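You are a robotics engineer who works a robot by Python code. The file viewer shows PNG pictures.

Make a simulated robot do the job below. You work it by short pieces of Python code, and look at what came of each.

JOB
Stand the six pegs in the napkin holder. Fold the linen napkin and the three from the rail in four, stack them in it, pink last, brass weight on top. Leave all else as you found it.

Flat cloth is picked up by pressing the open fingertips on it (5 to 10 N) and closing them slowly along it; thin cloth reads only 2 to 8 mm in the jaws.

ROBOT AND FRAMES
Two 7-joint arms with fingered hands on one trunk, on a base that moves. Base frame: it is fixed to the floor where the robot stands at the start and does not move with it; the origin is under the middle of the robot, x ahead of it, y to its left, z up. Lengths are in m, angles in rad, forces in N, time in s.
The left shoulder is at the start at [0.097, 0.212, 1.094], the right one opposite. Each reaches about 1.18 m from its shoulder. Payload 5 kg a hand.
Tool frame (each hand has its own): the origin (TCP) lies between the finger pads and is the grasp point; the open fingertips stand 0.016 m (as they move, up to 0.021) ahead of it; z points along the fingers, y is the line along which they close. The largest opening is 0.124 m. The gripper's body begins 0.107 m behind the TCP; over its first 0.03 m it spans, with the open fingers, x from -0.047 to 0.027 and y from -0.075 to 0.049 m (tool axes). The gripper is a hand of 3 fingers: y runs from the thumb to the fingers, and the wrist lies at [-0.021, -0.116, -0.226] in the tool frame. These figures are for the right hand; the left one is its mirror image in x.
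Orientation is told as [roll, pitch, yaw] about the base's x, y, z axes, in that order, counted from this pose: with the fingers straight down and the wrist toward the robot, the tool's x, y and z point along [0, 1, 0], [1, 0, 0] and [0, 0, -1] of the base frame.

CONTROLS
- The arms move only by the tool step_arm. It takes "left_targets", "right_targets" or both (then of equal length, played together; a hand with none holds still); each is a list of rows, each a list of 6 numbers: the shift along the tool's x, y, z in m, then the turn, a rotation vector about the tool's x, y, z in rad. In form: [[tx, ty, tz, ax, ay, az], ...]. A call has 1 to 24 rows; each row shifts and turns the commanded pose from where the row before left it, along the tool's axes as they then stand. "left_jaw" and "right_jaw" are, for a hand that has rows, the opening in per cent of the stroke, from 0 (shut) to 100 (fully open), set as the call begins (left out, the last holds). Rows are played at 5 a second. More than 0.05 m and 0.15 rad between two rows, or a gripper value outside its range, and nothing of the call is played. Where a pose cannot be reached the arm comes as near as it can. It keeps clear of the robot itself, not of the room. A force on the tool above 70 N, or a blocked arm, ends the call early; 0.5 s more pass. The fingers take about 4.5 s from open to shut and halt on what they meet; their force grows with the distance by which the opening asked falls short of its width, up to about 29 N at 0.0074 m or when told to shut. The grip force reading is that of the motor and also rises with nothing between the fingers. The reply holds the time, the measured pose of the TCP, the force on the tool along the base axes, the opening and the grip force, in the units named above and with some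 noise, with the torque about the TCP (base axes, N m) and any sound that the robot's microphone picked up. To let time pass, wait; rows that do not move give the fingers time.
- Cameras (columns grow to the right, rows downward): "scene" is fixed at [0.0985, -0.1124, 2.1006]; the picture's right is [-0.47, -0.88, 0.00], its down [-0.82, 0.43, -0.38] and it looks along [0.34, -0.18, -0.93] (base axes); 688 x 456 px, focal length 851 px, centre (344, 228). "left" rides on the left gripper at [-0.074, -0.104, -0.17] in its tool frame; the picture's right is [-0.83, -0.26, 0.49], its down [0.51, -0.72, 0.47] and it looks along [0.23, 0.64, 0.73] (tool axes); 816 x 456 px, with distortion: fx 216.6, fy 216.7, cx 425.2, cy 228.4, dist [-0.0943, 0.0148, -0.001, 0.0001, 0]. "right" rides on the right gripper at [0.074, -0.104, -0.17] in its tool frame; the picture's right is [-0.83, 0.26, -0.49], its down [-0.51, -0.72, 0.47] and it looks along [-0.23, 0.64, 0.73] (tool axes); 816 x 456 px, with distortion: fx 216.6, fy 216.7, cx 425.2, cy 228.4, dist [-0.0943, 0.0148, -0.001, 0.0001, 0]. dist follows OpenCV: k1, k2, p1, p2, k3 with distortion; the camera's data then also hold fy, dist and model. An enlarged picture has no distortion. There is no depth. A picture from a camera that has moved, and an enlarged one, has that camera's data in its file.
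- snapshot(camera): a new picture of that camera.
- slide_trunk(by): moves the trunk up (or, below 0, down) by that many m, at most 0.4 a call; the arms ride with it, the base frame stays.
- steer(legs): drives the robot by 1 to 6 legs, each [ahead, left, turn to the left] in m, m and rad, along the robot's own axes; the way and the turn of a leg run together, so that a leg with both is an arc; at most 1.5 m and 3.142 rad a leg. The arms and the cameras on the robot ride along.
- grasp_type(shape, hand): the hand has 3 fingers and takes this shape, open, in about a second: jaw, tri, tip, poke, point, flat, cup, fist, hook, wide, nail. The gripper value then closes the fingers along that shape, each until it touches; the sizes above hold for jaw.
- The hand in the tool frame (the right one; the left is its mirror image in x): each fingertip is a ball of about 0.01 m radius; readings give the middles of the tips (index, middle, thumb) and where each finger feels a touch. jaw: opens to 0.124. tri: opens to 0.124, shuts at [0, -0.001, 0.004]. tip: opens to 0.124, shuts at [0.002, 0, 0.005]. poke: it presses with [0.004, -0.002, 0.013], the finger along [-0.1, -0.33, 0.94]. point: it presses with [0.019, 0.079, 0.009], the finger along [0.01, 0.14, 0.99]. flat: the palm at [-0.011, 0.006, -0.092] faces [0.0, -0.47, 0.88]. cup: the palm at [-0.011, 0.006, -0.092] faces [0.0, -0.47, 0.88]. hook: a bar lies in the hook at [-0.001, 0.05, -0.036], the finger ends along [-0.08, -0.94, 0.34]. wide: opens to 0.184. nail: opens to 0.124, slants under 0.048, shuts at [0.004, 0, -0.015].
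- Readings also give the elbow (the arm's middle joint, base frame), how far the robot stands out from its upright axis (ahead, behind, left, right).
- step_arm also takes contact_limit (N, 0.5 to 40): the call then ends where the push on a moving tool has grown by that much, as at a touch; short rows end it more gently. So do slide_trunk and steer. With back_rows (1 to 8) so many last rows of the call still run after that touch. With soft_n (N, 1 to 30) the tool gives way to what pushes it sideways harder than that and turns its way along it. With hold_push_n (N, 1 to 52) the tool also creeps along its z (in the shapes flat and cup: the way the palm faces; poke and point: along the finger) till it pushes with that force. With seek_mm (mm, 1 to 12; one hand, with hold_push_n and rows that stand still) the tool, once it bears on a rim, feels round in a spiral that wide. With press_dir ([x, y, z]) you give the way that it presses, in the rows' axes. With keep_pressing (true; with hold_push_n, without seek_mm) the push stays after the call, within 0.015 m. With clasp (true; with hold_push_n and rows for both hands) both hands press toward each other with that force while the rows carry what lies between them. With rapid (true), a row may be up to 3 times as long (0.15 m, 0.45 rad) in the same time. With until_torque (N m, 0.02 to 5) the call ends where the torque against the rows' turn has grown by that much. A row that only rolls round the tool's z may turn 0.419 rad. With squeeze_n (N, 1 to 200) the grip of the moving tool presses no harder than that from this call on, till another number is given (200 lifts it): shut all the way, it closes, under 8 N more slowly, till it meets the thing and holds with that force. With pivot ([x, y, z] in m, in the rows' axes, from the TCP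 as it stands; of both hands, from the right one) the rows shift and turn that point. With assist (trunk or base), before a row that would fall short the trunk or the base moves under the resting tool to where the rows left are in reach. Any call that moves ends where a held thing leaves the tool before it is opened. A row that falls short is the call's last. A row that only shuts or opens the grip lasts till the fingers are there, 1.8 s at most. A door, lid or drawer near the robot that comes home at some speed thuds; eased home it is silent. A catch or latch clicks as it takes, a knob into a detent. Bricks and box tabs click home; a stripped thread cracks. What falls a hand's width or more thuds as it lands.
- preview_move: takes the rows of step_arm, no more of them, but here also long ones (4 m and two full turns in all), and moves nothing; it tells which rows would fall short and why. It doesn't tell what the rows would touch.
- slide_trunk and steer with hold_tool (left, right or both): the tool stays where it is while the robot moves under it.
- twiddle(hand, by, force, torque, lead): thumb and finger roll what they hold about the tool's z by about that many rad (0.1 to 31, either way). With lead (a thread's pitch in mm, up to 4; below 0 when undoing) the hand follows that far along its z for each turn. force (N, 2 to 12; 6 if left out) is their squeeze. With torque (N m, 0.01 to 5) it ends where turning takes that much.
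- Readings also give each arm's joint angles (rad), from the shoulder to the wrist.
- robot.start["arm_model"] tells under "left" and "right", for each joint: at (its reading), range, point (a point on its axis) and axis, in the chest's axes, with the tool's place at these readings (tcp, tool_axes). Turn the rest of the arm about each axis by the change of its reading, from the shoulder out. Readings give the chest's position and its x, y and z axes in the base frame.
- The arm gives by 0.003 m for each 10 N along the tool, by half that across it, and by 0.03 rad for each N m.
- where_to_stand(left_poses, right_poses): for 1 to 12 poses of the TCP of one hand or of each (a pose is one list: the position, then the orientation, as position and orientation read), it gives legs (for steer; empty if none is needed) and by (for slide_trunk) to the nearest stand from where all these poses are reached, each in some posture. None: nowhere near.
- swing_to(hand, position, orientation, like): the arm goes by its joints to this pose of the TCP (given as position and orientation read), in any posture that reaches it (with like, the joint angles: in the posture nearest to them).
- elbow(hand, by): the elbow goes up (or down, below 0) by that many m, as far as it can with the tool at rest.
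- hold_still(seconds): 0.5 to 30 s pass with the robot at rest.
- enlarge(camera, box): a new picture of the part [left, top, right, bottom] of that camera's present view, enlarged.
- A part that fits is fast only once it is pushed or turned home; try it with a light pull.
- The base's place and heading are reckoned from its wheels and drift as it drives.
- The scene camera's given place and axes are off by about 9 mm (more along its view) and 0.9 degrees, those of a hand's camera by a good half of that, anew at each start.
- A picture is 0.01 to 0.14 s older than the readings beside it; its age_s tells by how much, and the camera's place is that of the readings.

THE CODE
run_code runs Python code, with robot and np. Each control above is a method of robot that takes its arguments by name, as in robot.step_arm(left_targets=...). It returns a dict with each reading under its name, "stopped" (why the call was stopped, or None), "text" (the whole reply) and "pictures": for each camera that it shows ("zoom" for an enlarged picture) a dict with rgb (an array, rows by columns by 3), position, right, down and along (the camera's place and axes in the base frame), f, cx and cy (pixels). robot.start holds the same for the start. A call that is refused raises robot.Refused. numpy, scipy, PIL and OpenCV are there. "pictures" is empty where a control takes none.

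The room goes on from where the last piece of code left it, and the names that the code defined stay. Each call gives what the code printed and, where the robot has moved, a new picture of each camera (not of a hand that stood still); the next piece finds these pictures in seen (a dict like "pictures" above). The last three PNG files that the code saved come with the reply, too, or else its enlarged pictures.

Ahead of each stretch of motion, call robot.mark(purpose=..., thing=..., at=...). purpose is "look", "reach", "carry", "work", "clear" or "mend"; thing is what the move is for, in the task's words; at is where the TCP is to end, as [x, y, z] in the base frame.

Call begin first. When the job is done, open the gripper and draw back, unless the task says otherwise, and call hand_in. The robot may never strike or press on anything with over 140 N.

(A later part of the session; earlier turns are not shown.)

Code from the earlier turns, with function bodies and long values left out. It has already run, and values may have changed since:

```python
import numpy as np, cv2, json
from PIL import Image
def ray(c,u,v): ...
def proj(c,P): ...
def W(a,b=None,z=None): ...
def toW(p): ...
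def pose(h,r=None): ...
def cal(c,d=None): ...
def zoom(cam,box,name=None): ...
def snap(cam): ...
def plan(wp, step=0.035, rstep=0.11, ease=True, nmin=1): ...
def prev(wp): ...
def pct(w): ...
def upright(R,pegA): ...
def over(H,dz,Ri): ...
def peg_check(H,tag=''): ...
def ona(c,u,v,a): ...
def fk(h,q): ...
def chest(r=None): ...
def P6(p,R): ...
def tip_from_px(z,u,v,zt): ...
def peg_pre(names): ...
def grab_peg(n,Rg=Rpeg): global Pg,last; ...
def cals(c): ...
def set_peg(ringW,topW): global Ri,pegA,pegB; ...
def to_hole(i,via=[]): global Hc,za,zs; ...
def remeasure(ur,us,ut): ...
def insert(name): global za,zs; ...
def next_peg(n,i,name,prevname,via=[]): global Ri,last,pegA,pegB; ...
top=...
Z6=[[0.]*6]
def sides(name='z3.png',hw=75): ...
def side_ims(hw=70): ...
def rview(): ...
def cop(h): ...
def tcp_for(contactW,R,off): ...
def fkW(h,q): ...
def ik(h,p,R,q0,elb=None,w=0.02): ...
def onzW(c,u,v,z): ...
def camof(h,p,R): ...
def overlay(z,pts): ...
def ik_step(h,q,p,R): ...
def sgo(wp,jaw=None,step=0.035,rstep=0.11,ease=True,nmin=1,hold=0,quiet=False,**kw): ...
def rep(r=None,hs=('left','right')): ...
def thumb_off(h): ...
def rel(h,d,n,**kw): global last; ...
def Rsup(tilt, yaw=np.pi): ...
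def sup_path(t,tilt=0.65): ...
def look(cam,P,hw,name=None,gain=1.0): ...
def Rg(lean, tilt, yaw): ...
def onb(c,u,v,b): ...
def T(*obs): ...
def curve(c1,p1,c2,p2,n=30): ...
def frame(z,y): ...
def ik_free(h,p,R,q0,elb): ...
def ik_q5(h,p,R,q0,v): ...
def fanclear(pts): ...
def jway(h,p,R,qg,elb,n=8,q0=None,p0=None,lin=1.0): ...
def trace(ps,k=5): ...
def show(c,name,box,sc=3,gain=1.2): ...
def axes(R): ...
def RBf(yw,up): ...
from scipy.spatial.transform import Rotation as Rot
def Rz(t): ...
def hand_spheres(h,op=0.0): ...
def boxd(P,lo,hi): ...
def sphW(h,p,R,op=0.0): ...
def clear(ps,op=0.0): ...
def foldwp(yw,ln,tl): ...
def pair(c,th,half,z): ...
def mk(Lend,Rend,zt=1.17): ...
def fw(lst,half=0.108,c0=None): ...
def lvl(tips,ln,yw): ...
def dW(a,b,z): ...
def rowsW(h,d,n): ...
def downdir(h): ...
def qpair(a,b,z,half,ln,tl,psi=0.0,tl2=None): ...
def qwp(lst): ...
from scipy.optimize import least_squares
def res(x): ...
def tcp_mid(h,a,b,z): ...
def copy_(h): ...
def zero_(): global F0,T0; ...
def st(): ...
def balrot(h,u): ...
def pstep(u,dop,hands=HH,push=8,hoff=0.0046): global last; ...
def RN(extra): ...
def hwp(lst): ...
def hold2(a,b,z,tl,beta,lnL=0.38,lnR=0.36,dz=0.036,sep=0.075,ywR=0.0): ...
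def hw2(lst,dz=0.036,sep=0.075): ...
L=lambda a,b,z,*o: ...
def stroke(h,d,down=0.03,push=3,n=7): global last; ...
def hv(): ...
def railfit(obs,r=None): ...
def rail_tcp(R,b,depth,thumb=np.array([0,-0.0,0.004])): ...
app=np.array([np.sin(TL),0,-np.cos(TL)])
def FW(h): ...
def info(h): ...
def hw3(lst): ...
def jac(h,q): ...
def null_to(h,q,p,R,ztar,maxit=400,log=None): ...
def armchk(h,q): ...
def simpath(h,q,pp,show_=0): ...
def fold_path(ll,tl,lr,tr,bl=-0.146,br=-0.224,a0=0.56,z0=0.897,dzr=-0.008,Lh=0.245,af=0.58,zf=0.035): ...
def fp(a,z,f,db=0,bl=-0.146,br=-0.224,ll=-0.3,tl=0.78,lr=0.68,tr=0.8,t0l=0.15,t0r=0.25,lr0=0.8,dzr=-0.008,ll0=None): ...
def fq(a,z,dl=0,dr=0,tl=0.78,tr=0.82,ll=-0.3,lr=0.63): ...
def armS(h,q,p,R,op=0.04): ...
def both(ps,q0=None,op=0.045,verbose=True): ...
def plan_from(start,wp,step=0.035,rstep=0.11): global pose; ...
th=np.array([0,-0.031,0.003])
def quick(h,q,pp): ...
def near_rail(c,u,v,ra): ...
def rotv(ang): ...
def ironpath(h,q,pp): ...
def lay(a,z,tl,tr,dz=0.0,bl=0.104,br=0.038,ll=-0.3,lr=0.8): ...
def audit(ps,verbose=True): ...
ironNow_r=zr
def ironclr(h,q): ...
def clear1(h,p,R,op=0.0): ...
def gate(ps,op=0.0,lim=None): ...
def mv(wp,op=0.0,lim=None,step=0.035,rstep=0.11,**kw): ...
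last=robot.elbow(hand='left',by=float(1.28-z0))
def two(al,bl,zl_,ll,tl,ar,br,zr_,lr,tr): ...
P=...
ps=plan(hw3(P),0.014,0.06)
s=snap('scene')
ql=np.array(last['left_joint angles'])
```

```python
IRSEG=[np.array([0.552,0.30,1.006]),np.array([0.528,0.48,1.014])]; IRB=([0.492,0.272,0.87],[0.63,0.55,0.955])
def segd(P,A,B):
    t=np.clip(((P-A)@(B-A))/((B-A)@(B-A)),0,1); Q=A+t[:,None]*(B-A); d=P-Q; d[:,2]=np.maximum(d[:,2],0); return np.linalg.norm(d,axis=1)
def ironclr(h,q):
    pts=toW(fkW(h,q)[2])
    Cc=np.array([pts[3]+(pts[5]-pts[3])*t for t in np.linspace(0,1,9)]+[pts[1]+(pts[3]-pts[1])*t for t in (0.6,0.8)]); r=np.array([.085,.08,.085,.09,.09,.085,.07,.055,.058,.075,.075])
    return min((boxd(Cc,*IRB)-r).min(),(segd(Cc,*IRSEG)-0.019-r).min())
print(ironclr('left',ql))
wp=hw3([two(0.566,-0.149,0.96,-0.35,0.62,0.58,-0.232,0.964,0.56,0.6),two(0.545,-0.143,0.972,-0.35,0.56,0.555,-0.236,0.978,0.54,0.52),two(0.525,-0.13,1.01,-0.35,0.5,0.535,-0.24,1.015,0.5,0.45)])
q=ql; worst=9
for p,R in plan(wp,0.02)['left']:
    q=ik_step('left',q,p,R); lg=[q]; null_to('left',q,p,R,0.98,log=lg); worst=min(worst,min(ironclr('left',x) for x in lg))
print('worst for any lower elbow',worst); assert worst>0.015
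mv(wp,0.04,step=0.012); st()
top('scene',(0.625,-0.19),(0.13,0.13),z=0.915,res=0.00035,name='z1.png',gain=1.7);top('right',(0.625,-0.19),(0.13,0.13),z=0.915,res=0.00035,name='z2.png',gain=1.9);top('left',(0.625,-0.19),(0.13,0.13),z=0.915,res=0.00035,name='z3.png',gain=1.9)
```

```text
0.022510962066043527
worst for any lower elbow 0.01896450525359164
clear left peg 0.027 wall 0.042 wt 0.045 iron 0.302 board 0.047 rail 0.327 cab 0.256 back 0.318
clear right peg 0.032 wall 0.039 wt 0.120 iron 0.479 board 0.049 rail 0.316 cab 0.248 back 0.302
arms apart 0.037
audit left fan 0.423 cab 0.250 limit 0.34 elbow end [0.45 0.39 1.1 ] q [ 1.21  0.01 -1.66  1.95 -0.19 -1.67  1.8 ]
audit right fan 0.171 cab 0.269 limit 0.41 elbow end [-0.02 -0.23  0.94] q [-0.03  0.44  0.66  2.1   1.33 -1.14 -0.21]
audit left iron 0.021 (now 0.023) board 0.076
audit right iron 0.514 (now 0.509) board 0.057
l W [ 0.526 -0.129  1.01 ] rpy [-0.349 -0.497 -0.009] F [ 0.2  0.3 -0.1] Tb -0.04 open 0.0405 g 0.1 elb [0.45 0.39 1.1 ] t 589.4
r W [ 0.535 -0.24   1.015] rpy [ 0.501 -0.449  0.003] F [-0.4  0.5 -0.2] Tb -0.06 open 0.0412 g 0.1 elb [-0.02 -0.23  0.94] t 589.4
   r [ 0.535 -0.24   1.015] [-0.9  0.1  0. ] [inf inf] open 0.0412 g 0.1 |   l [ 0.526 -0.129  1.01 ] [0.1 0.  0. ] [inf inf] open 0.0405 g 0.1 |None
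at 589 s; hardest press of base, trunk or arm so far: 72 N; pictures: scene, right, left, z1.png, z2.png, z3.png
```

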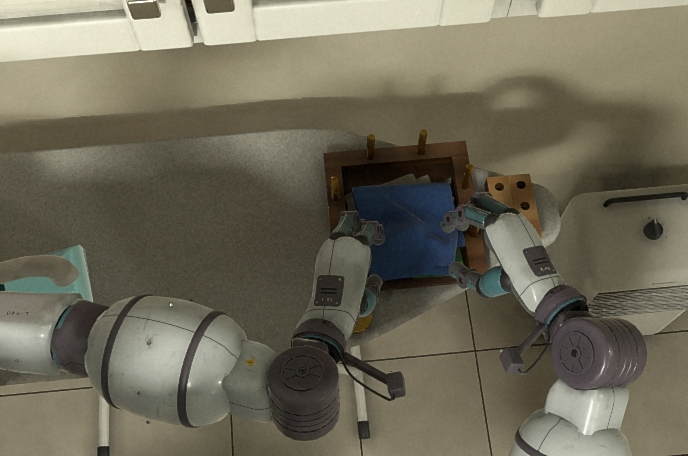

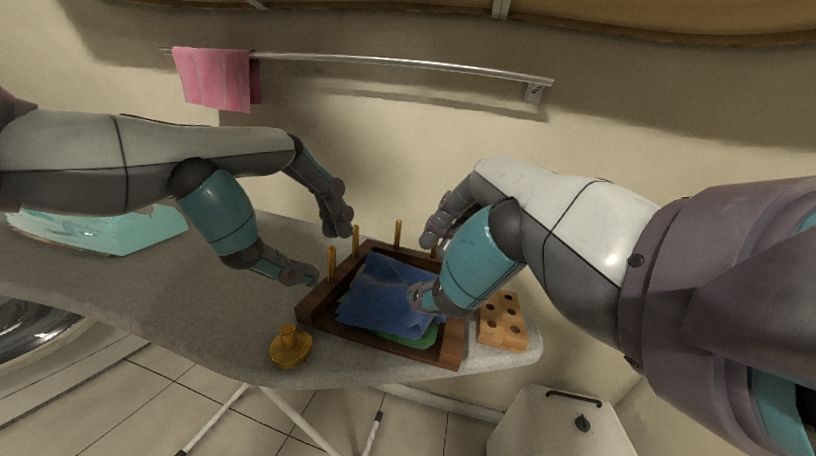

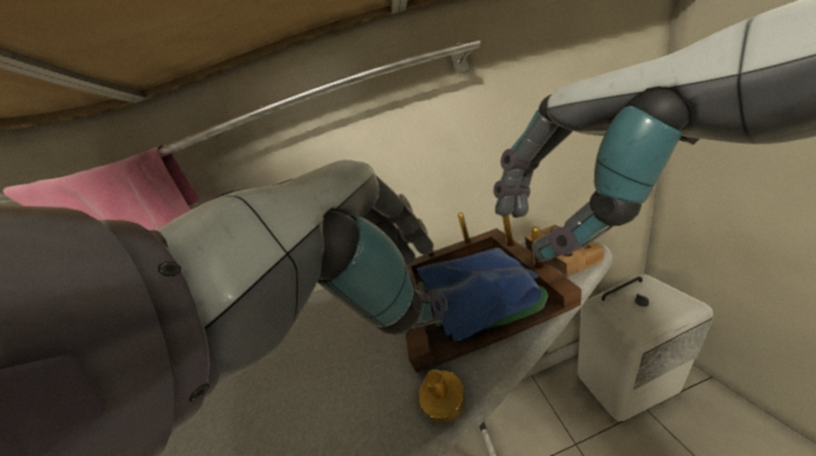

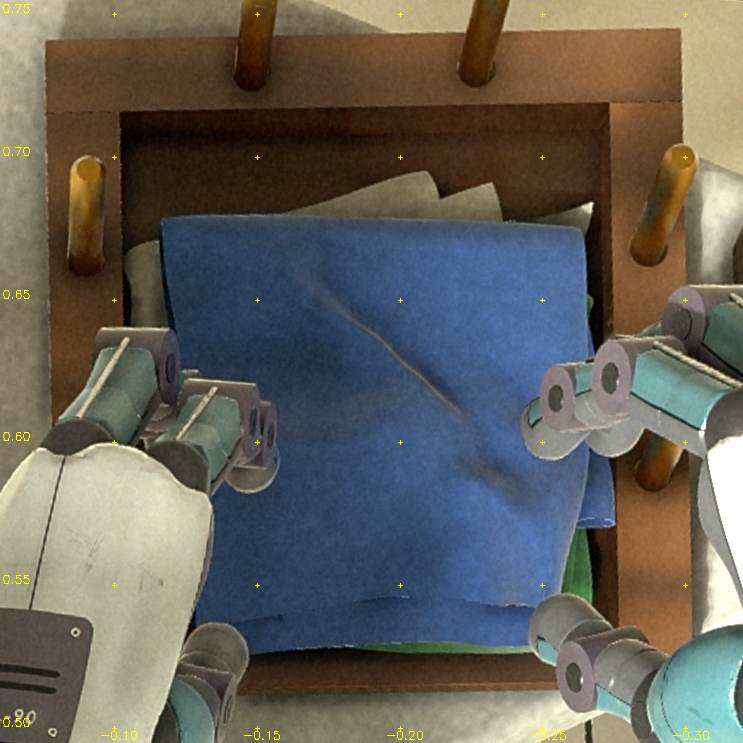

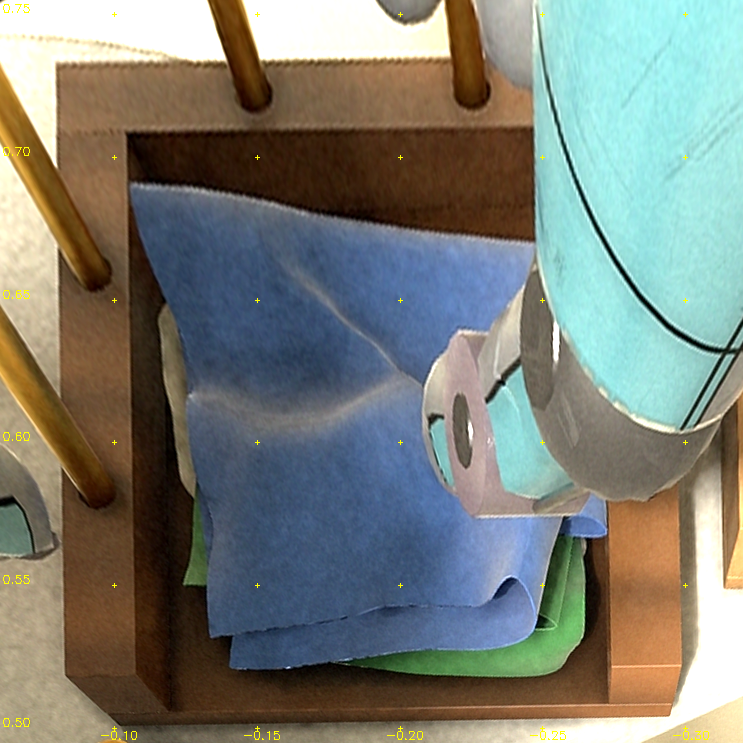

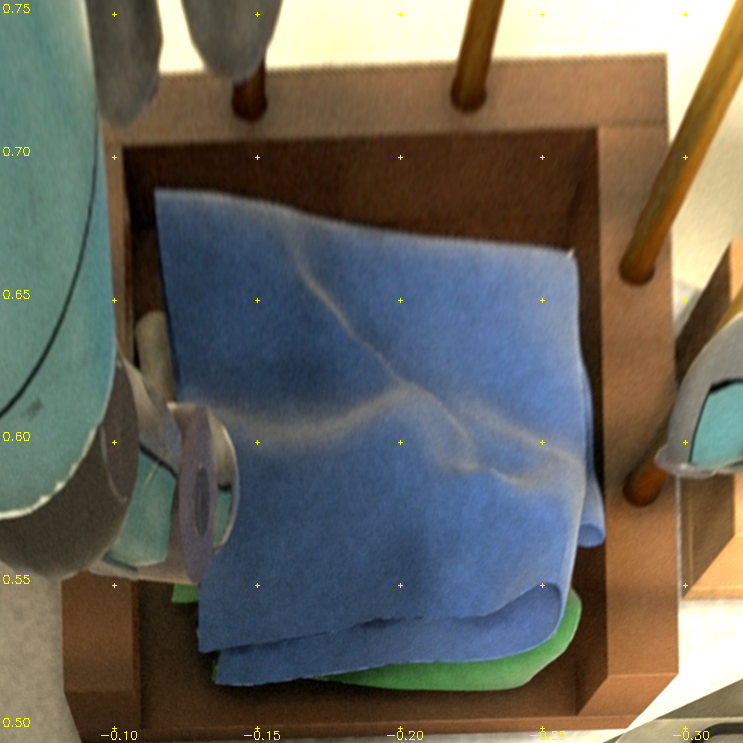

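```python
RP=Rg(0.5,1.2,0); preP=rail_tcp(RP,0.316,-0.06)
ql=np.array(last['left_joint angles']); qr=np.array(last['right_joint angles'])
for v in [[(W(0.56,-0.02,1.09),Rg(-0.3,0.6,0)),(W(0.70,0.22,1.16),Rg(0.1,0.7,0)),(W(0.755,0.29,1.225),Rg(0.42,0.98,0))],
          [(W(0.56,0.0,1.09),Rg(-0.3,0.7,0)),(W(0.68,0.22,1.18),Rg(0.0,1.0,0)),(W(0.75,0.29,1.24),Rg(0.38,1.15,0))]]:
    wp={'left':v+[(preP,RP),(rail_tcp(RP,0.316,0.004),RP)]}
    ps=plan(wp,0.03,0.08); both(ps); print(ironpath('left',ql,ps['left'])[:2]); clear(ps,0.045); trace(ps,4); print(prev(wp)['text'][:60])
for b_,a_,ln in [(-0.235,0.622,0.15),(-0.24,0.615,0.15),(-0.23,0.625,0.1)]:
    Rs=Rg(ln,0.58,0); pS=W(a_,b_,0.945)-Rs@th
    print(b_,a_,ln); clear({'right':[(pS+dW(da,0,dz),Rs) for da in (0,0.022) for dz in (0,-0.035)]},0.041)
```

```text
left fan 0.505 board 0.113 cab 0.059 lim 0.11 |q6| 1.67 dq -0.08 elb [0.47 0.64 1.3 ] q [ 1.67  0.55 -1.7   1.88 -0.44 -1.79  1.47]
  arms apart 0.079@0 of 26
(np.float64(0.02), 0)
clear left peg 0.054@0 wall 0.087@0 wt 0.077@0 iron 0.143@14 board 0.112@0 rail 0.007@25 cab 0.017@22 back 0.071@25 n 26
l [ 0.53 -0.12  1.02] [ 1.23  0.04 -1.65  1.98 -0.18 -1.67  1.79] [[0.45, 0.4, 1.1], [0.33, -0.02, 1.14]]
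l [ 0.56 -0.03  1.09] [ 1.33  0.21 -1.61  2.17 -0.16 -1.72  1.73] [[0.47, 0.48, 1.15], [0.35, 0.06, 1.19]]
l [0.61 0.07 1.12] [ 1.41  0.37 -1.57  2.23 -0.09 -1.75  1.63] [[0.47, 0.56, 1.19], [0.39, 0.13, 1.22]]
l [0.67 0.17 1.15] [ 1.49  0.53 -1.55  2.24 -0.04 -1.72  1.54] [[0.46, 0.63, 1.23], [0.44, 0.19, 1.25]]
l [0.72 0.25 1.18] [ 1.57  0.59 -1.58  2.19 -0.11 -1.77  1.45] [[0.45, 0.66, 1.27], [0.48, 0.22, 1.26]]
l [0.76 0.3  1.24] [ 1.64  0.59 -1.66  2.1  -0.31 -1.88  1.4 ] [[0.46, 0.66, 1.29], [0.52, 0.22, 1.25]]
l [0.83 0.31 1.27] [ 1.67  0.56 -1.7   1.92 -0.44 -1.81  1.46] [[0.47, 0.65, 1.3], [0.59, 0.22, 1.24]]
l [0.84 0.31 1.26] [ 1.67  0.55 -1.7   1.88 -0.44 -1.79  1.47] [[0.47, 0.64, 1.3], [0.6, 0.22, 1.23]]
every row is in reach
left fingertips at the last pose, as now bent (base frame): [[0.908, -0.051, 1.288], [0.907, -0.027, 1.293], [0.886, -0.033, 1.234]]
every row is in reach
left fingertips at the last pose, as n
  left fan 0.505 board 0.113 cab 0.060 lim 0.11 |q6| 1.67 dq -0.08 elb [0.47 0.64 1.3 ] q [ 1.66  0.55 -1.69  1.88 -0.45 -1.79  1.47]
  arms apart 0.080@0 of 25
(np.float64(0.02), 0)
clear left peg 0.054@0 wall 0.086@0 wt 0.075@0 iron 0.142@14 board 0.111@0 rail 0.007@24 cab 0.019@21 back 0.071@24 n 25
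l [ 0.53 -0.12  1.02] [ 1.23  0.04 -1.66  1.98 -0.19 -1.67  1.8 ] [[0.45, 0.4, 1.1], [0.33, -0.02, 1.14]]
l [ 0.55 -0.02  1.08] [ 1.33  0.22 -1.67  2.18 -0.27 -1.72  1.75] [[0.47, 0.49, 1.14], [0.33, 0.07, 1.17]]
l [0.6  0.08 1.12] [ 1.41  0.39 -1.68  2.27 -0.32 -1.74  1.7 ] [[0.47, 0.57, 1.19], [0.36, 0.14, 1.19]]
l [0.65 0.17 1.16] [ 1.5   0.56 -1.69  2.29 -0.37 -1.7   1.66] [[0.45, 0.65, 1.23], [0.41, 0.21, 1.2]]
l [0.71 0.25 1.2 ] [ 1.57  0.63 -1.7   2.24 -0.42 -1.76  1.57] [[0.44, 0.67, 1.26], [0.45, 0.23, 1.21]]
l [0.76 0.3  1.26] [ 1.65  0.6  -1.7   2.09 -0.45 -1.88  1.44] [[0.46, 0.66, 1.29], [0.52, 0.23, 1.23]]
l [0.84 0.31 1.26] [ 1.66  0.55 -1.69  1.88 -0.45 -1.79  1.47] [[0.47, 0.64, 1.3], [0.6, 0.22, 1.23]]
every row is in reach
left fingertips at the last pose, as now bent (base frame): [[0.908, -0.051, 1.287], [0.907, -0.027, 1.293], [0.886, -0.034, 1.234]]
every row is in reach
left fingertips at the last pose, as n
-0.235 0.622 0.15
clear right peg 0.010@3 wall 0.029@1 wt 0.109@3 iron 0.440@3 board 0.022@1 rail 0.245@2 cab 0.268@2 back 0.232@2 n 4
-0.24 0.615 0.15
clear right peg 0.009@3 wall 0.024@1 wt 0.112@3 iron 0.445@3 board 0.022@1 rail 0.251@2 cab 0.268@2 back 0.239@2 n 4
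-0.23 0.625 0.1
clear right peg 0.018@3 wall 0.032@3 wt 0.099@3 iron 0.425@3 board 0.022@1 rail 0.243@2 cab 0.267@2 back 0.229@2 n 4
at 589 s; hardest press of base, trunk or arm so far: 72 N; pictures: scene
```

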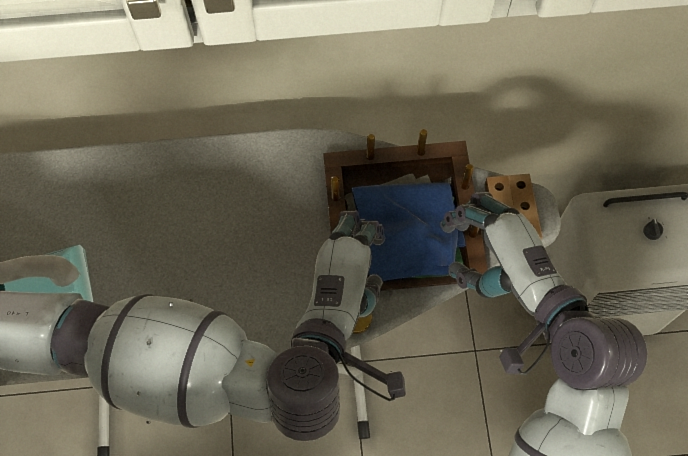

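```python
def RBm(yw,up):
    zf=np.array([np.sin(yw)*np.cos(up),np.cos(yw)*np.cos(up),np.sin(up)]); yf=np.array([np.cos(yw),-np.sin(yw),0.0])
    return frame(zf,yf)
Rw=RBm(0.7,-0.05); Rr0=pose('right')[1]; dv=Rot.from_matrix(Rr0.T@Rw).as_rotvec(); rr=lambda f:Rr0@Rot.from_rotvec(f*dv).as_matrix()
wp={'left':[(W(0.56,-0.02,1.09),Rg(-0.3,0.6,0)),(W(0.70,0.22,1.16),Rg(0.1,0.7,0)),(W(0.755,0.29,1.225),Rg(0.42,0.98,0)),(preP,RP)],
    'right':[(W(0.545,-0.21,1.05),rr(0.2)),(W(0.57,-0.14,1.09),rr(0.6)),(W(0.585,-0.10,1.11),rr(0.85)),(W(0.59,-0.08,1.12),Rw)]}
ps=plan(wp); both(ps)
robot.mark(purpose='reach',thing='pink napkin',at=rail_tcp(RP,0.316,0.004).tolist())
mv(wp,{'left':0.045,'right':0.063},jaw={'left':pct(0.045),'right':pct(0.063)}); st()
zL=look('left',W(0.835,0.31,1.255),70,'z1.png',1.5)
zR=look('right',W(0.83,0.31,1.22),45,'z2.png',1.5)
top('scene',(0.625,-0.19),(0.13,0.13),z=0.912,res=0.00035,name='z3.png',gain=1.7)
```

```text
left fan 0.506 board 0.114 cab 0.063 lim 0.11 |q6| 1.67 dq -0.08 elb [0.46 0.66 1.31] q [ 1.69  0.59 -1.69  2.04 -0.44 -1.9   1.41]
  right fan 0.173 board 0.150 cab 0.298 lim 0.18 |q6| 1.01 dq -0.06 elb [0.04 0.03 0.88] q [ 0.13 -0.1   0.55  2.33  0.97 -1.01  0.78]
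  arms apart 0.079@0 of 20
clear left peg 0.052 wall 0.084 wt 0.073 iron 0.142 board 0.108 rail 0.033 cab 0.013 back 0.130
clear right peg 0.060 wall 0.091 wt 0.138 iron 0.339 board 0.109 rail 0.234 cab 0.231 back 0.304
arms apart 0.074
audit left fan 0.437 cab 0.023 limit 0.11 elbow end [0.46 0.66 1.31] q [ 1.69  0.59 -1.69  2.04 -0.44 -1.9   1.41]
audit right fan 0.171 cab 0.242 limit 0.18 elbow end [0.04 0.03 0.88] q [ 0.13 -0.11  0.55  2.33  0.97 -1.01  0.78]
audit left iron 0.020 (now 0.020) board 0.111
audit right iron 0.367 (now 0.573) board 0.150
l W [0.777 0.315 1.288] rpy [ 0.499 -1.196  0.005] F [0.7 0.2 0.1] Tb 0.02 open 0.0447 g 0.1 elb [0.46 0.66 1.31] t 593.9
r W [ 0.592 -0.08   1.119] rpy [ 1.515  0.003 -0.704] F [0.  0.2 0.1] Tb 0.01 open 0.0603 g 0.0 elb [-0.02 -0.11  0.89] t 593.9
   r [ 0.592 -0.08   1.119] [-0.5 -0.1  0.3] [ 0.003 -0.006] open 0.0603 g 0.0 |   l [0.777 0.315 1.288] [ 0.6 -0.1  0.2] [-0.273  0.514] open 0.0447 g 0.1 |None
at 594 s; hardest press of base, trunk or arm so far: 72 N; pictures: scene, right, left, z1.png, z2.png, z3.png
```

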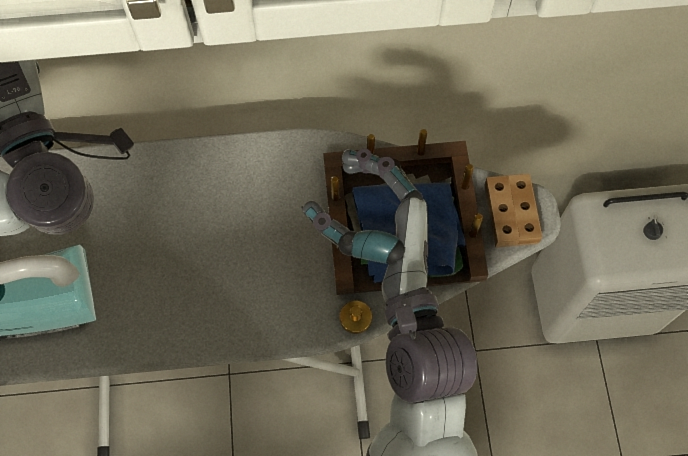

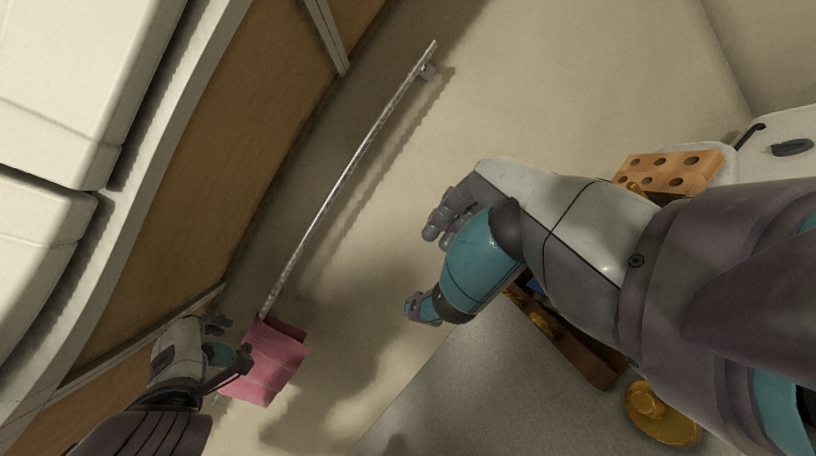

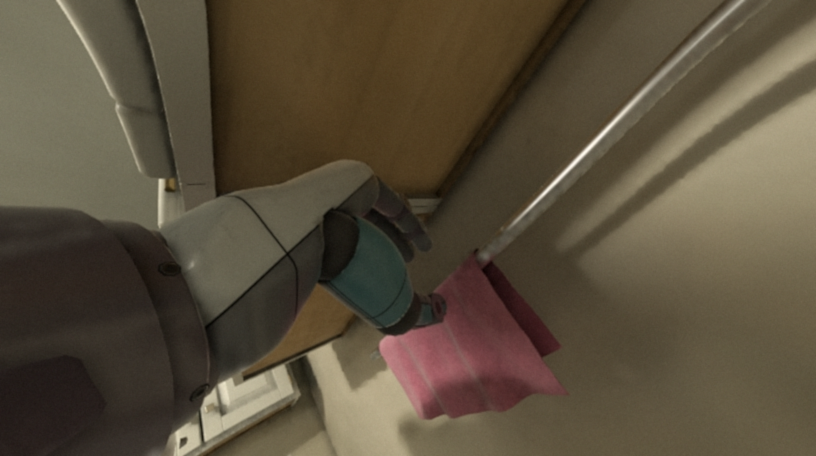

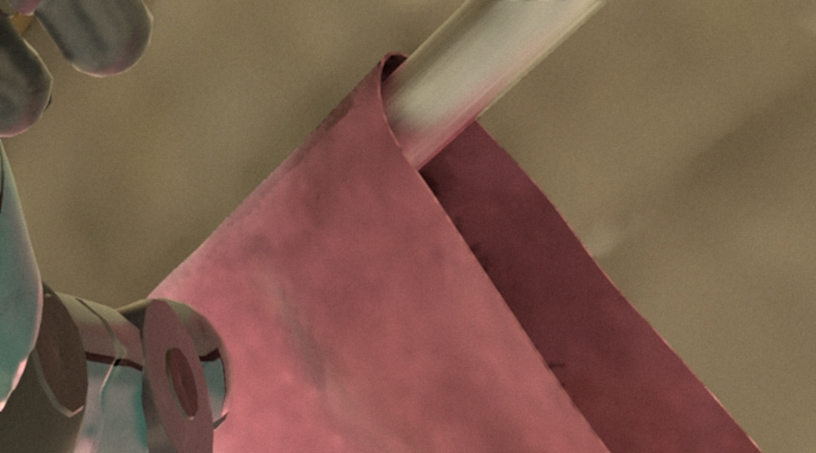

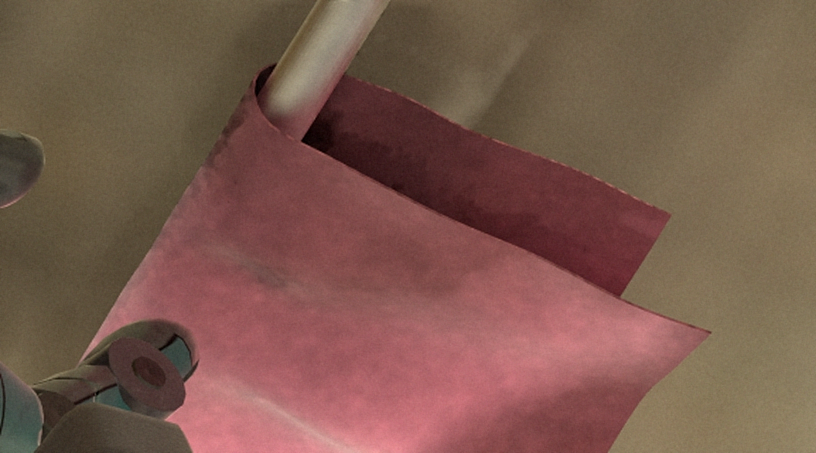

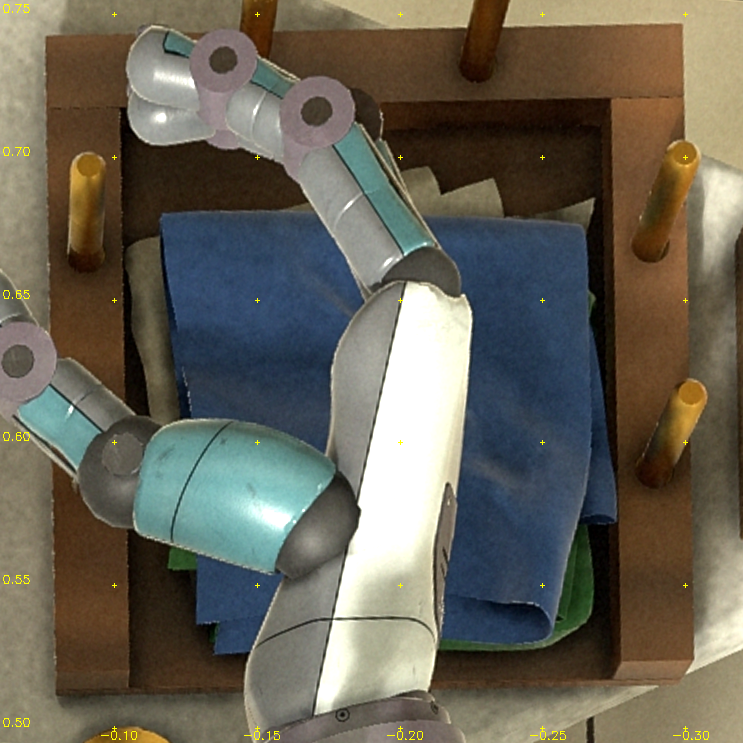

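```python
sl=snap('left')
print('top',T((zL,392,54),(zR,265,66)))
print('front corner',T((sl,568,394),(zR,711,332)),'back corner',T((sl,560,347),(zR,671,214)))
C=cal(zL); C2=cal(zR)
for uv in [(405,60),(468,0),(418,170),(605,0)]: print('L',uv,near_rail(C,*uv,(0.831,1.267)))
for uv in [(275,66),(316,0),(302,140),(390,0)]: print('R',uv,near_rail(C2,*uv,(0.831,1.267)))
def raildist(ra): return [0.5*(near_rail(C,405,60,ra)[1]+near_rail(C,418,170,ra)[1]),0.5*(near_rail(C2,275,66,ra)[1]+near_rail(C2,302,140,ra)[1])]
print('axis',least_squares(lambda x:[sum(nr(c,u,v,x) for u,v in uvs) for c,uvs in [(C,[(405,60),(418,170)]),(C2,[(275,66),(302,140)])]] if (nr:=lambda c,u,v,ra:(lambda o,d:float(np.cross(np.r_[(d[[0,2]]/np.linalg.norm(d[[0,2]])),0],np.r_[o[[0,2]]-ra,0])[2]))(toW(ray(c,u,v)[0]),toW(ray(c,u,v)[0]+ray(c,u,v)[1])-toW(ray(c,u,v)[0]))) else None,[0.83,1.267]).x)
for uv in [(383,90),(395,135),(418,170),(520,330)]: print(uv,ona(zL,*uv,0.822),ona(zL,*uv,0.828))
pl_,Rl_=pose('left'); tp=pl_+Rl_@np.array(last['left_fingertips'][2]); print('thumb',toW(tp),proj(C2,tp),proj(C,tp))
print('blue seen by right cam was: offsets -0.0063/+0.0098 about (0.831,1.267), camera at (0.634,1.223)',toW(np.array(C['position'])))
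```

```text
top (array([0.832, 0.286, 1.278]), [0.0001, 0.0001])
front corner (array([0.814, 0.296, 1.132]), [0.0008, 0.0008]) back corner (array([0.839, 0.287, 1.159]), [0.0004, 0.0004])
L (405, 60) (array([0.829, 0.283, 1.274]), 0.0077)
L (468, 0) (array([0.829, 0.266, 1.274]), 0.0075)
L (418, 170) (array([0.832, 0.298, 1.259]), -0.0084)
L (605, 0) (array([0.832, 0.248, 1.259]), -0.008)
R (275, 66) (array([0.83 , 0.282, 1.275]), 0.0083)
R (316, 0) (array([0.83 , 0.258, 1.275]), 0.0083)
R (302, 140) (array([0.832, 0.304, 1.259]), -0.0079)
R (390, 0) (array([0.832, 0.251, 1.259]), -0.0079)
axis [0.856 1.271]
(383, 90) [0.822 0.286 1.272] [0.828 0.29  1.273]
(395, 135) [0.822 0.29  1.265] [0.828 0.294 1.266]
(418, 170) [0.822 0.291 1.257] [0.828 0.295 1.258]
(520, 330) [0.822 0.296 1.226] [0.828 0.299 1.226]
thumb [0.767 0.317 1.256] [131.528 363.712] [148.544 353.391]
blue seen by right cam was: offsets -0.0063/+0.0098 about (0.831,1.267), camera at (0.634,1.223) [0.634 0.172 1.232]
at 594 s; hardest press of base, trunk or arm so far: 72 N; pictures: none, as the robot has not moved
```

```python
def rail_tcp2(R,b,depth,ra=(0.832,1.267)): return W(*(np.array([ra[0],b,ra[1]])+app*depth))-R@np.array([0,0,0.004])
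pg=rail_tcp2(RP,0.313,0.0045)
mv({'left':[(pg,RP)]},0.045,lim={'rail':-0.003},step=0.01,contact_limit=8); st()
if not last['stopped']:
    last=robot.step_arm(left_targets=Z6*10,left_jaw=0,squeeze_n=7); st()
    print(last['left_fingertips'],last.get('left_touch'))
zL=look('left',W(0.83,0.305,1.262),70,'z1.png',1.5)
zR=look('right',W(0.83,0.305,1.24),35,'z2.png',1.5)
```

```text
clear left peg 0.327 wall 0.366 wt 0.410 iron 0.165 board 0.300 rail 0.007 cab 0.013 back 0.077
arms apart 0.221
audit left fan 0.812 cab 0.024 limit 0.11 elbow end [0.47 0.64 1.3 ] q [ 1.68  0.55 -1.7   1.89 -0.44 -1.81  1.47]
audit left iron 0.147 (now 0.165) board 0.271
l W [0.833 0.311 1.266] rpy [ 0.499 -1.202  0.006] F [ 0.3  0.  -0.2] Tb -0.01 open 0.0447 g 0.0 elb [0.47 0.64 1.3 ] t 596.7
   r [ 0.592 -0.08   1.119] [-0.6  0.1  0.3] [ 0.008 -0.018] open 0.0603 g 0.0 |   l [0.833 0.311 1.266] [ 0.2 -0.2 -0.1] [ 0.105 -1.216] open 0.0447 g 0.0 |None
   r [ 0.591 -0.08   1.119] [-0.6  0.1  0.5] [-0.077 -0.024] open 0.0603 g 0.1 |   l [0.833 0.31  1.271] [ 3.4 -1.4 10.8] [-0.018 -0.004] open 0.0008 g 6.7 |None
[[-0.0086, 0.0105, 0.007], [0.0163, 0.011, 0.0063], [-0.001, -0.0219, 0.0051]] [None, None, [0.0023, -0.0132, 0.0023]]
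at 601 s; hardest press of base, trunk or arm so far: 72 N; pictures: scene, left, z1.png, z2.png
```

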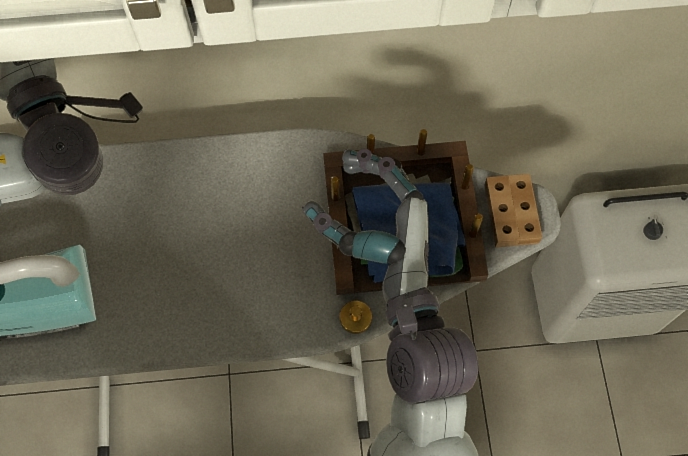

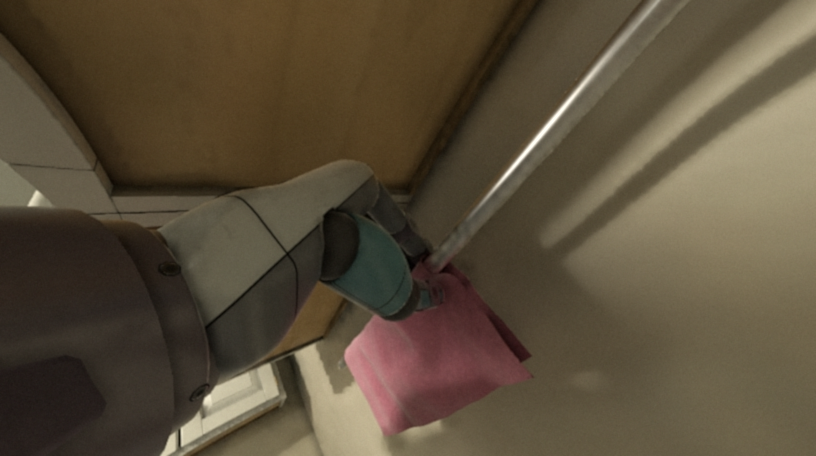

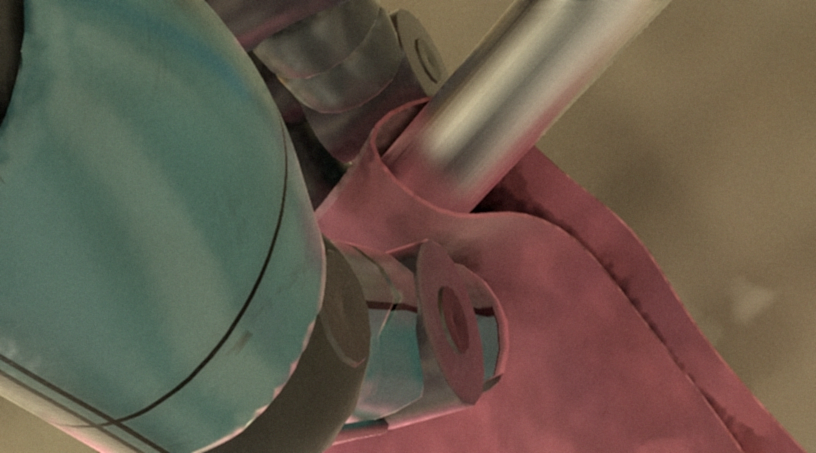

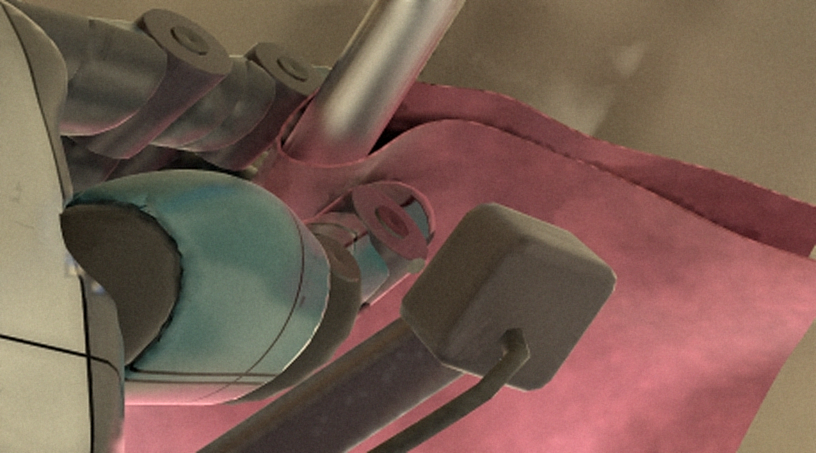

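```python
robot.mark(purpose='work',thing='pink napkin',at=(pg-dW(*(app*0.034))).tolist())
last=robot.step_arm(left_targets=rowsW('left',-app*0.034+np.array([0,0,0.001]),22),contact_limit=25); st(); print(last['left_fingertips'],last.get('left_touch'))
assert 'leant' not in last['text']
if not last['stopped']:
    last=robot.step_arm(left_targets=Z6*3,left_jaw=0,squeeze_n=200); st(); print(last['left_fingertips'])
zL=look('left',W(0.805,0.305,1.268),60,'z1.png',1.5)
zR=look('right',W(0.815,0.305,1.24),40,'z2.png',1.5)
```

```text
r [ 0.592 -0.08   1.12 ] [-0.7  0.   0.2] [0.093 0.062] open 0.0603 g 0.1 |   l [0.8   0.312 1.281] [ 0.1 -0.1 -0.3] [-0.093 -0.445] open 0.0000 g 7.2 |None
[[-0.0077, 0.005, 0.0052], [0.015, 0.007, 0.0047], [0.0014, -0.0128, 0.0024]] None
   r [ 0.592 -0.08   1.12 ] [-0.6 -0.1  0.2] [0.089 0.071] open 0.0603 g 0.1 |   l [0.8   0.312 1.281] [ 0.  -0.1 -0.4] [-0.074 -0.336] open 0.0000 g 25.4 |None
[[-0.0106, 0.0016, 0.0045], [0.0158, 0.0046, 0.004], [0.0033, -0.0128, 0.0037]]
at 608 s; hardest press of base, trunk or arm so far: 72 N; pictures: scene, left, z1.png, z2.png
```

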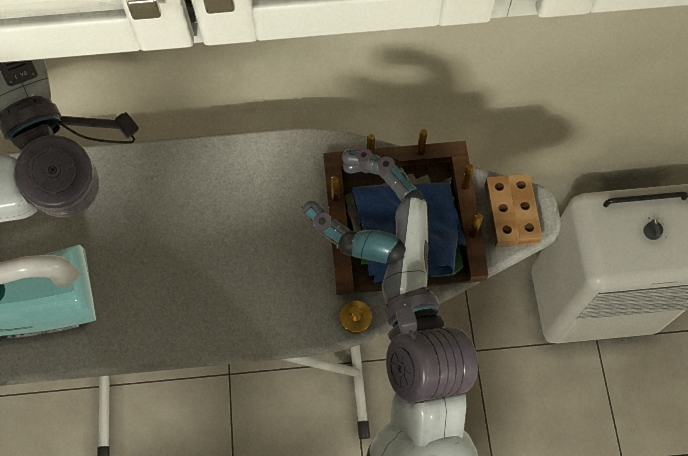

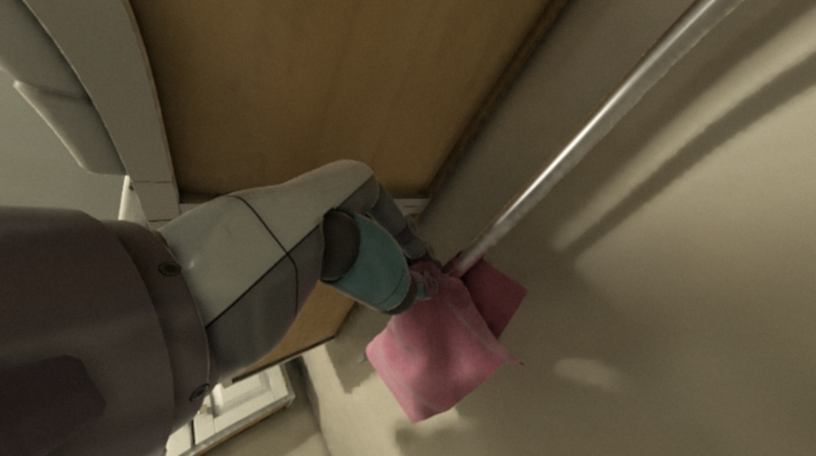

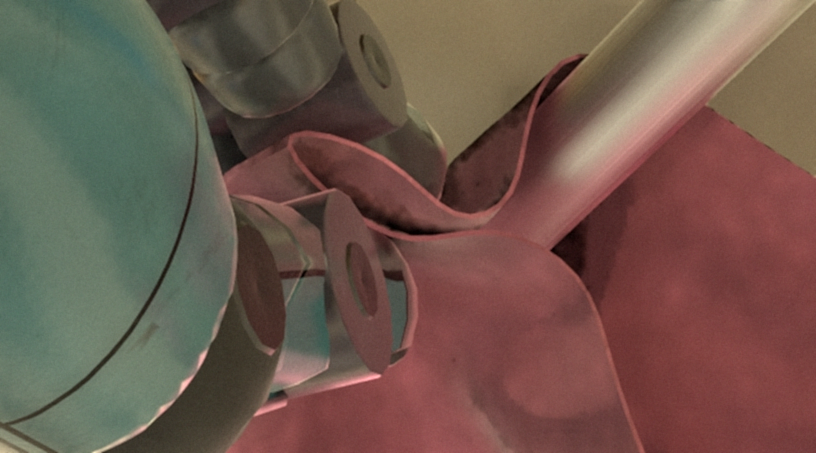

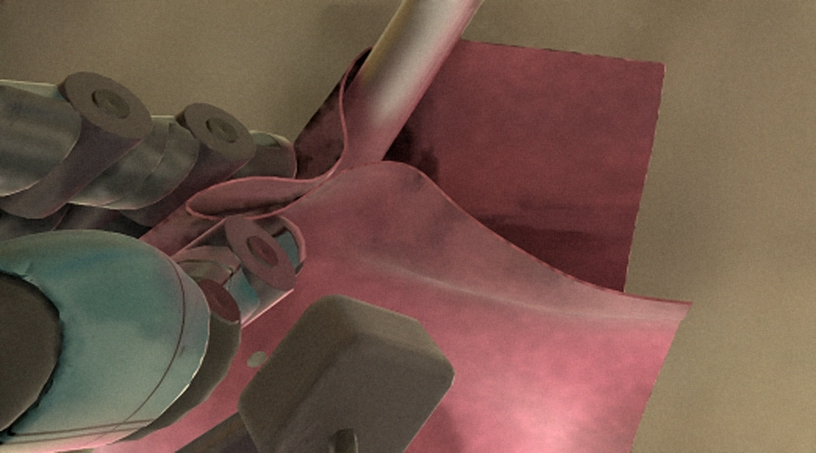

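```python
pH=W(0.655,0.14,1.20); RHl=Rz(0.3)@Rg(-0.4,0.42,0)
wp={'left':[(W(0.745,0.312,1.268),Rg(0.47,1.15,0)),(W(0.695,0.285,1.255),Rg(0.36,1.0,0)),(W(0.675,0.21,1.23),Rz(0.1)@Rg(0.05,0.72,0)),(pH,RHl)]}
ps=plan(wp,0.015); both(ps,op=0.06); print(prev(wp)['text'][:80])
robot.mark(purpose='carry',thing='pink napkin',at=pH.tolist())
mv(wp,0,step=0.015,rstep=0.07,hold=4); st(); print(np.round(last['left_joint angles'],2))
zl=look('left',W(0.645,0.12,1.12),100,'z1.png',1.5)
zr=look('right',W(0.645,0.12,1.12),70,'z2.png',1.5)
zs=look('scene',W(0.645,0.12,1.12),80,'z3.png',1.5)
```

```text
left fan 0.744 board 0.210 cab 0.063 lim 0.06 |q6| 1.76 dq -0.06 elb [0.46 0.61 1.2 ] q [ 1.39  0.47 -1.24  2.25  0.22 -1.76  1.7 ]
  arms apart 0.176@19 of 20
every row is in reach
left fingertips at the last pose, as now bent (base frame): [[0.659, -0.138, 1.2], [0.666, -0.116, 1.193], [0.648, -0.125, 1.191]]
every row is in reach
left fingertips at the last pose, as now bent (base frame)
clear left peg 0.309 wall 0.348 wt 0.389 iron 0.177 board 0.306 rail 0.020 cab 0.013 back 0.125
arms apart 0.191
audit left fan 0.704 cab 0.030 limit 0.06 elbow end [0.46 0.61 1.2 ] q [ 1.39  0.47 -1.24  2.25  0.22 -1.76  1.7 ]
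audit left iron 0.129 (now 0.156) board 0.210
l W [0.654 0.141 1.199] rpy [-0.4   -0.417  0.295] F [ 0.2 -0.1 -0.3] Tb -0.04 open 0.0 g 28.6 elb [0.46 0.61 1.2 ] t 614.5
   r [ 0.592 -0.08   1.119] [-0.8 -0.2  0.7] [-0.102 -0.031] open 0.0603 g 0.0 |   l [0.654 0.141 1.199] [ 0.1 -0.4 -0.2] [-0.079 -0.349] open 0.0000 g 28.6 |None
[ 1.41  0.48 -1.25  2.26  0.23 -1.76  1.71]
at 616 s; hardest press of base, trunk or arm so far: 72 N; pictures: scene, left, z1.png, z2.png, z3.png
```

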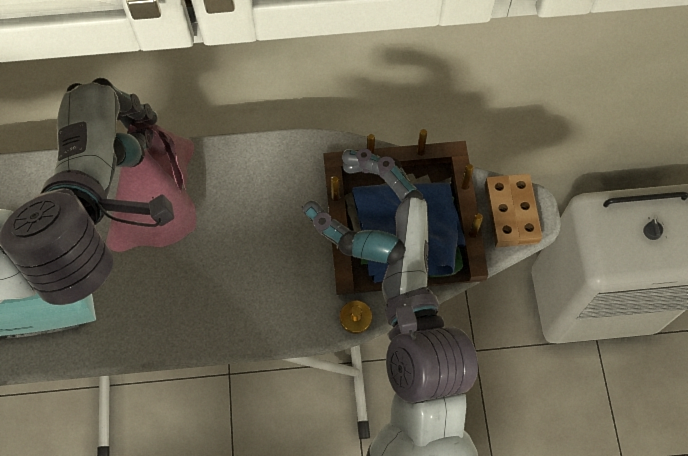

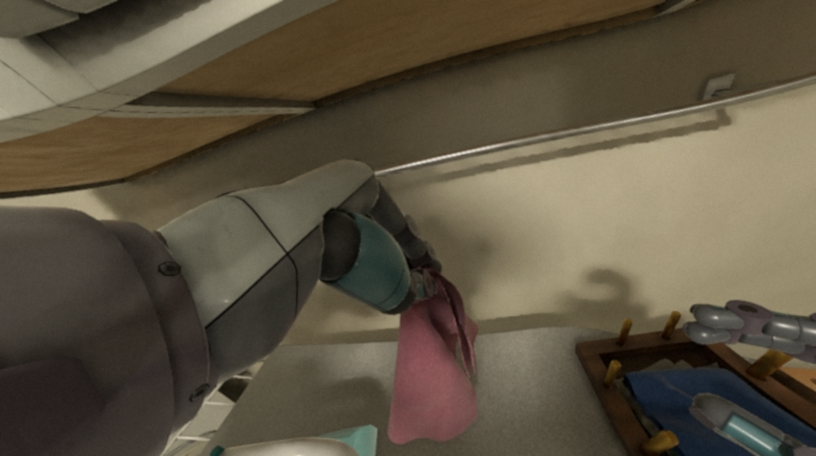

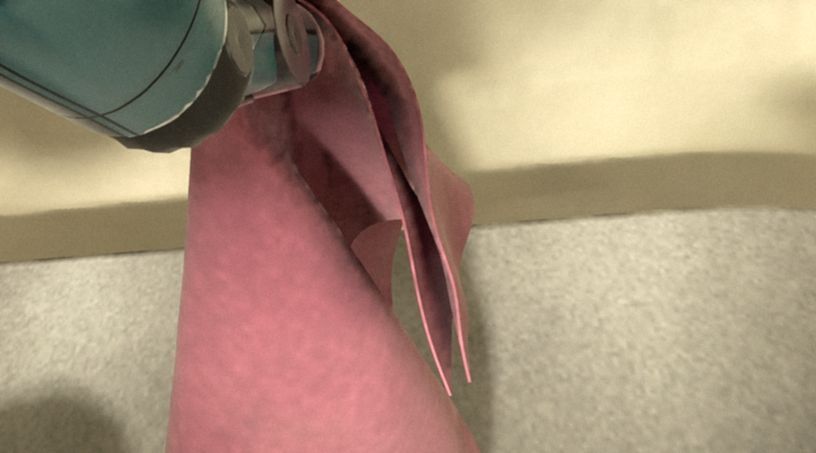

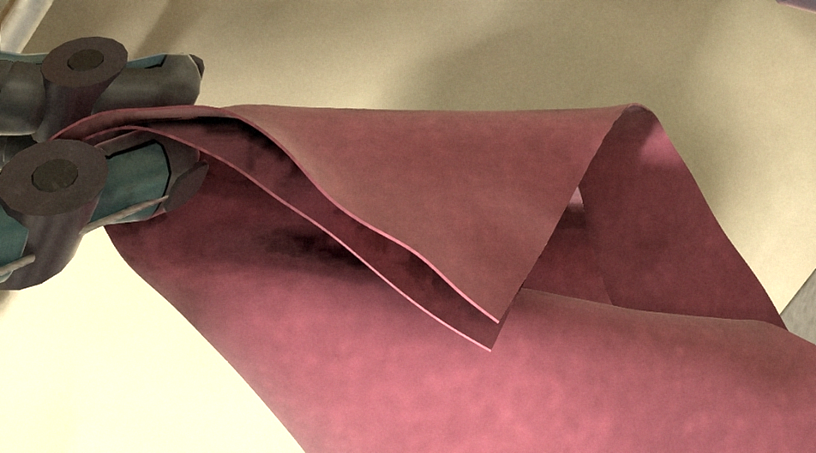

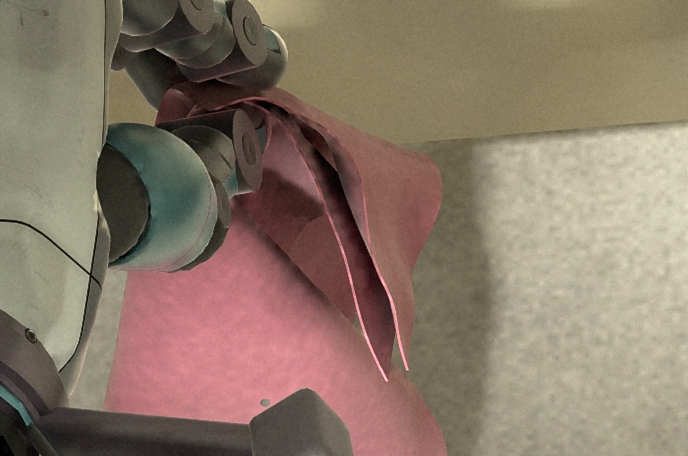

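```python
print('A front',T((zl,450,395),(zr,491,349),(zs,387,380)),'\nB back',T((zl,469,382),(zr,499,322),(zs,408,370)),'\nshoulder',T((zl,473,205),(zr,635,104),(zs,441,180)))
print('front edge',curve(zr,[(440,315),(370,267),(300,212),(240,173)],zl,[(450,395),(430,345),(415,290),(406,230),(392,175),(378,130),(362,80)]).round(3))
print('back edge',curve(zr,[(450,283),(410,252),(345,212),(295,160)],zl,[(469,382),(460,330),(452,280),(436,230),(428,180),(423,130),(405,75)]).round(3))
print('back hem',curve(zr,[(520,285),(550,235),(580,183),(610,128)],zl,[(469,382),(468,330),(461,285),(465,245),(473,215)]).round(3))
print('body hem',curve(zr,[(530,291),(600,304),(680,315),(770,322)],zl,[(350,250),(393,315),(425,360),(460,415),(478,452)]).round(3))
zl2=look('left',W(0.63,0.14,0.96),60,'z1.png',1.5); zr2=look('right',W(0.63,0.14,0.98),60,'z2.png',1.5)
```

```text
A front (array([0.606, 0.112, 1.097]), [0.0004, 0.0003, 0.0007]) 
B back (array([0.608, 0.106, 1.099]), [0.0007, 0.0003, 0.0009]) 
shoulder (array([0.687, 0.099, 1.067]), [0.0024, 0.0024, 0.0005])
front edge [[0.613 0.115 1.111 0.   ]
 [0.619 0.116 1.132 0.   ]
 [0.628 0.116 1.154 0.   ]
 [0.634 0.119 1.171 0.   ]]
back edge [[0.614 0.106 1.114 0.   ]
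 [0.618 0.106 1.126 0.   ]
 [0.624 0.108 1.145 0.   ]
 [0.632 0.107 1.162 0.   ]]
back hem [[0.62  0.106 1.095 0.   ]
 [0.638 0.106 1.088 0.   ]
 [0.657 0.104 1.081 0.   ]
 [0.675 0.1   1.075 0.001]]
body hem [[0.643 0.132 1.08  0.   ]
 [0.642 0.126 1.059 0.   ]
 [0.643 0.121 1.034 0.   ]
 [0.649 0.118 1.002 0.   ]]
at 616 s; hardest press of base, trunk or arm so far: 72 N; pictures: z1.png, z2.png
```

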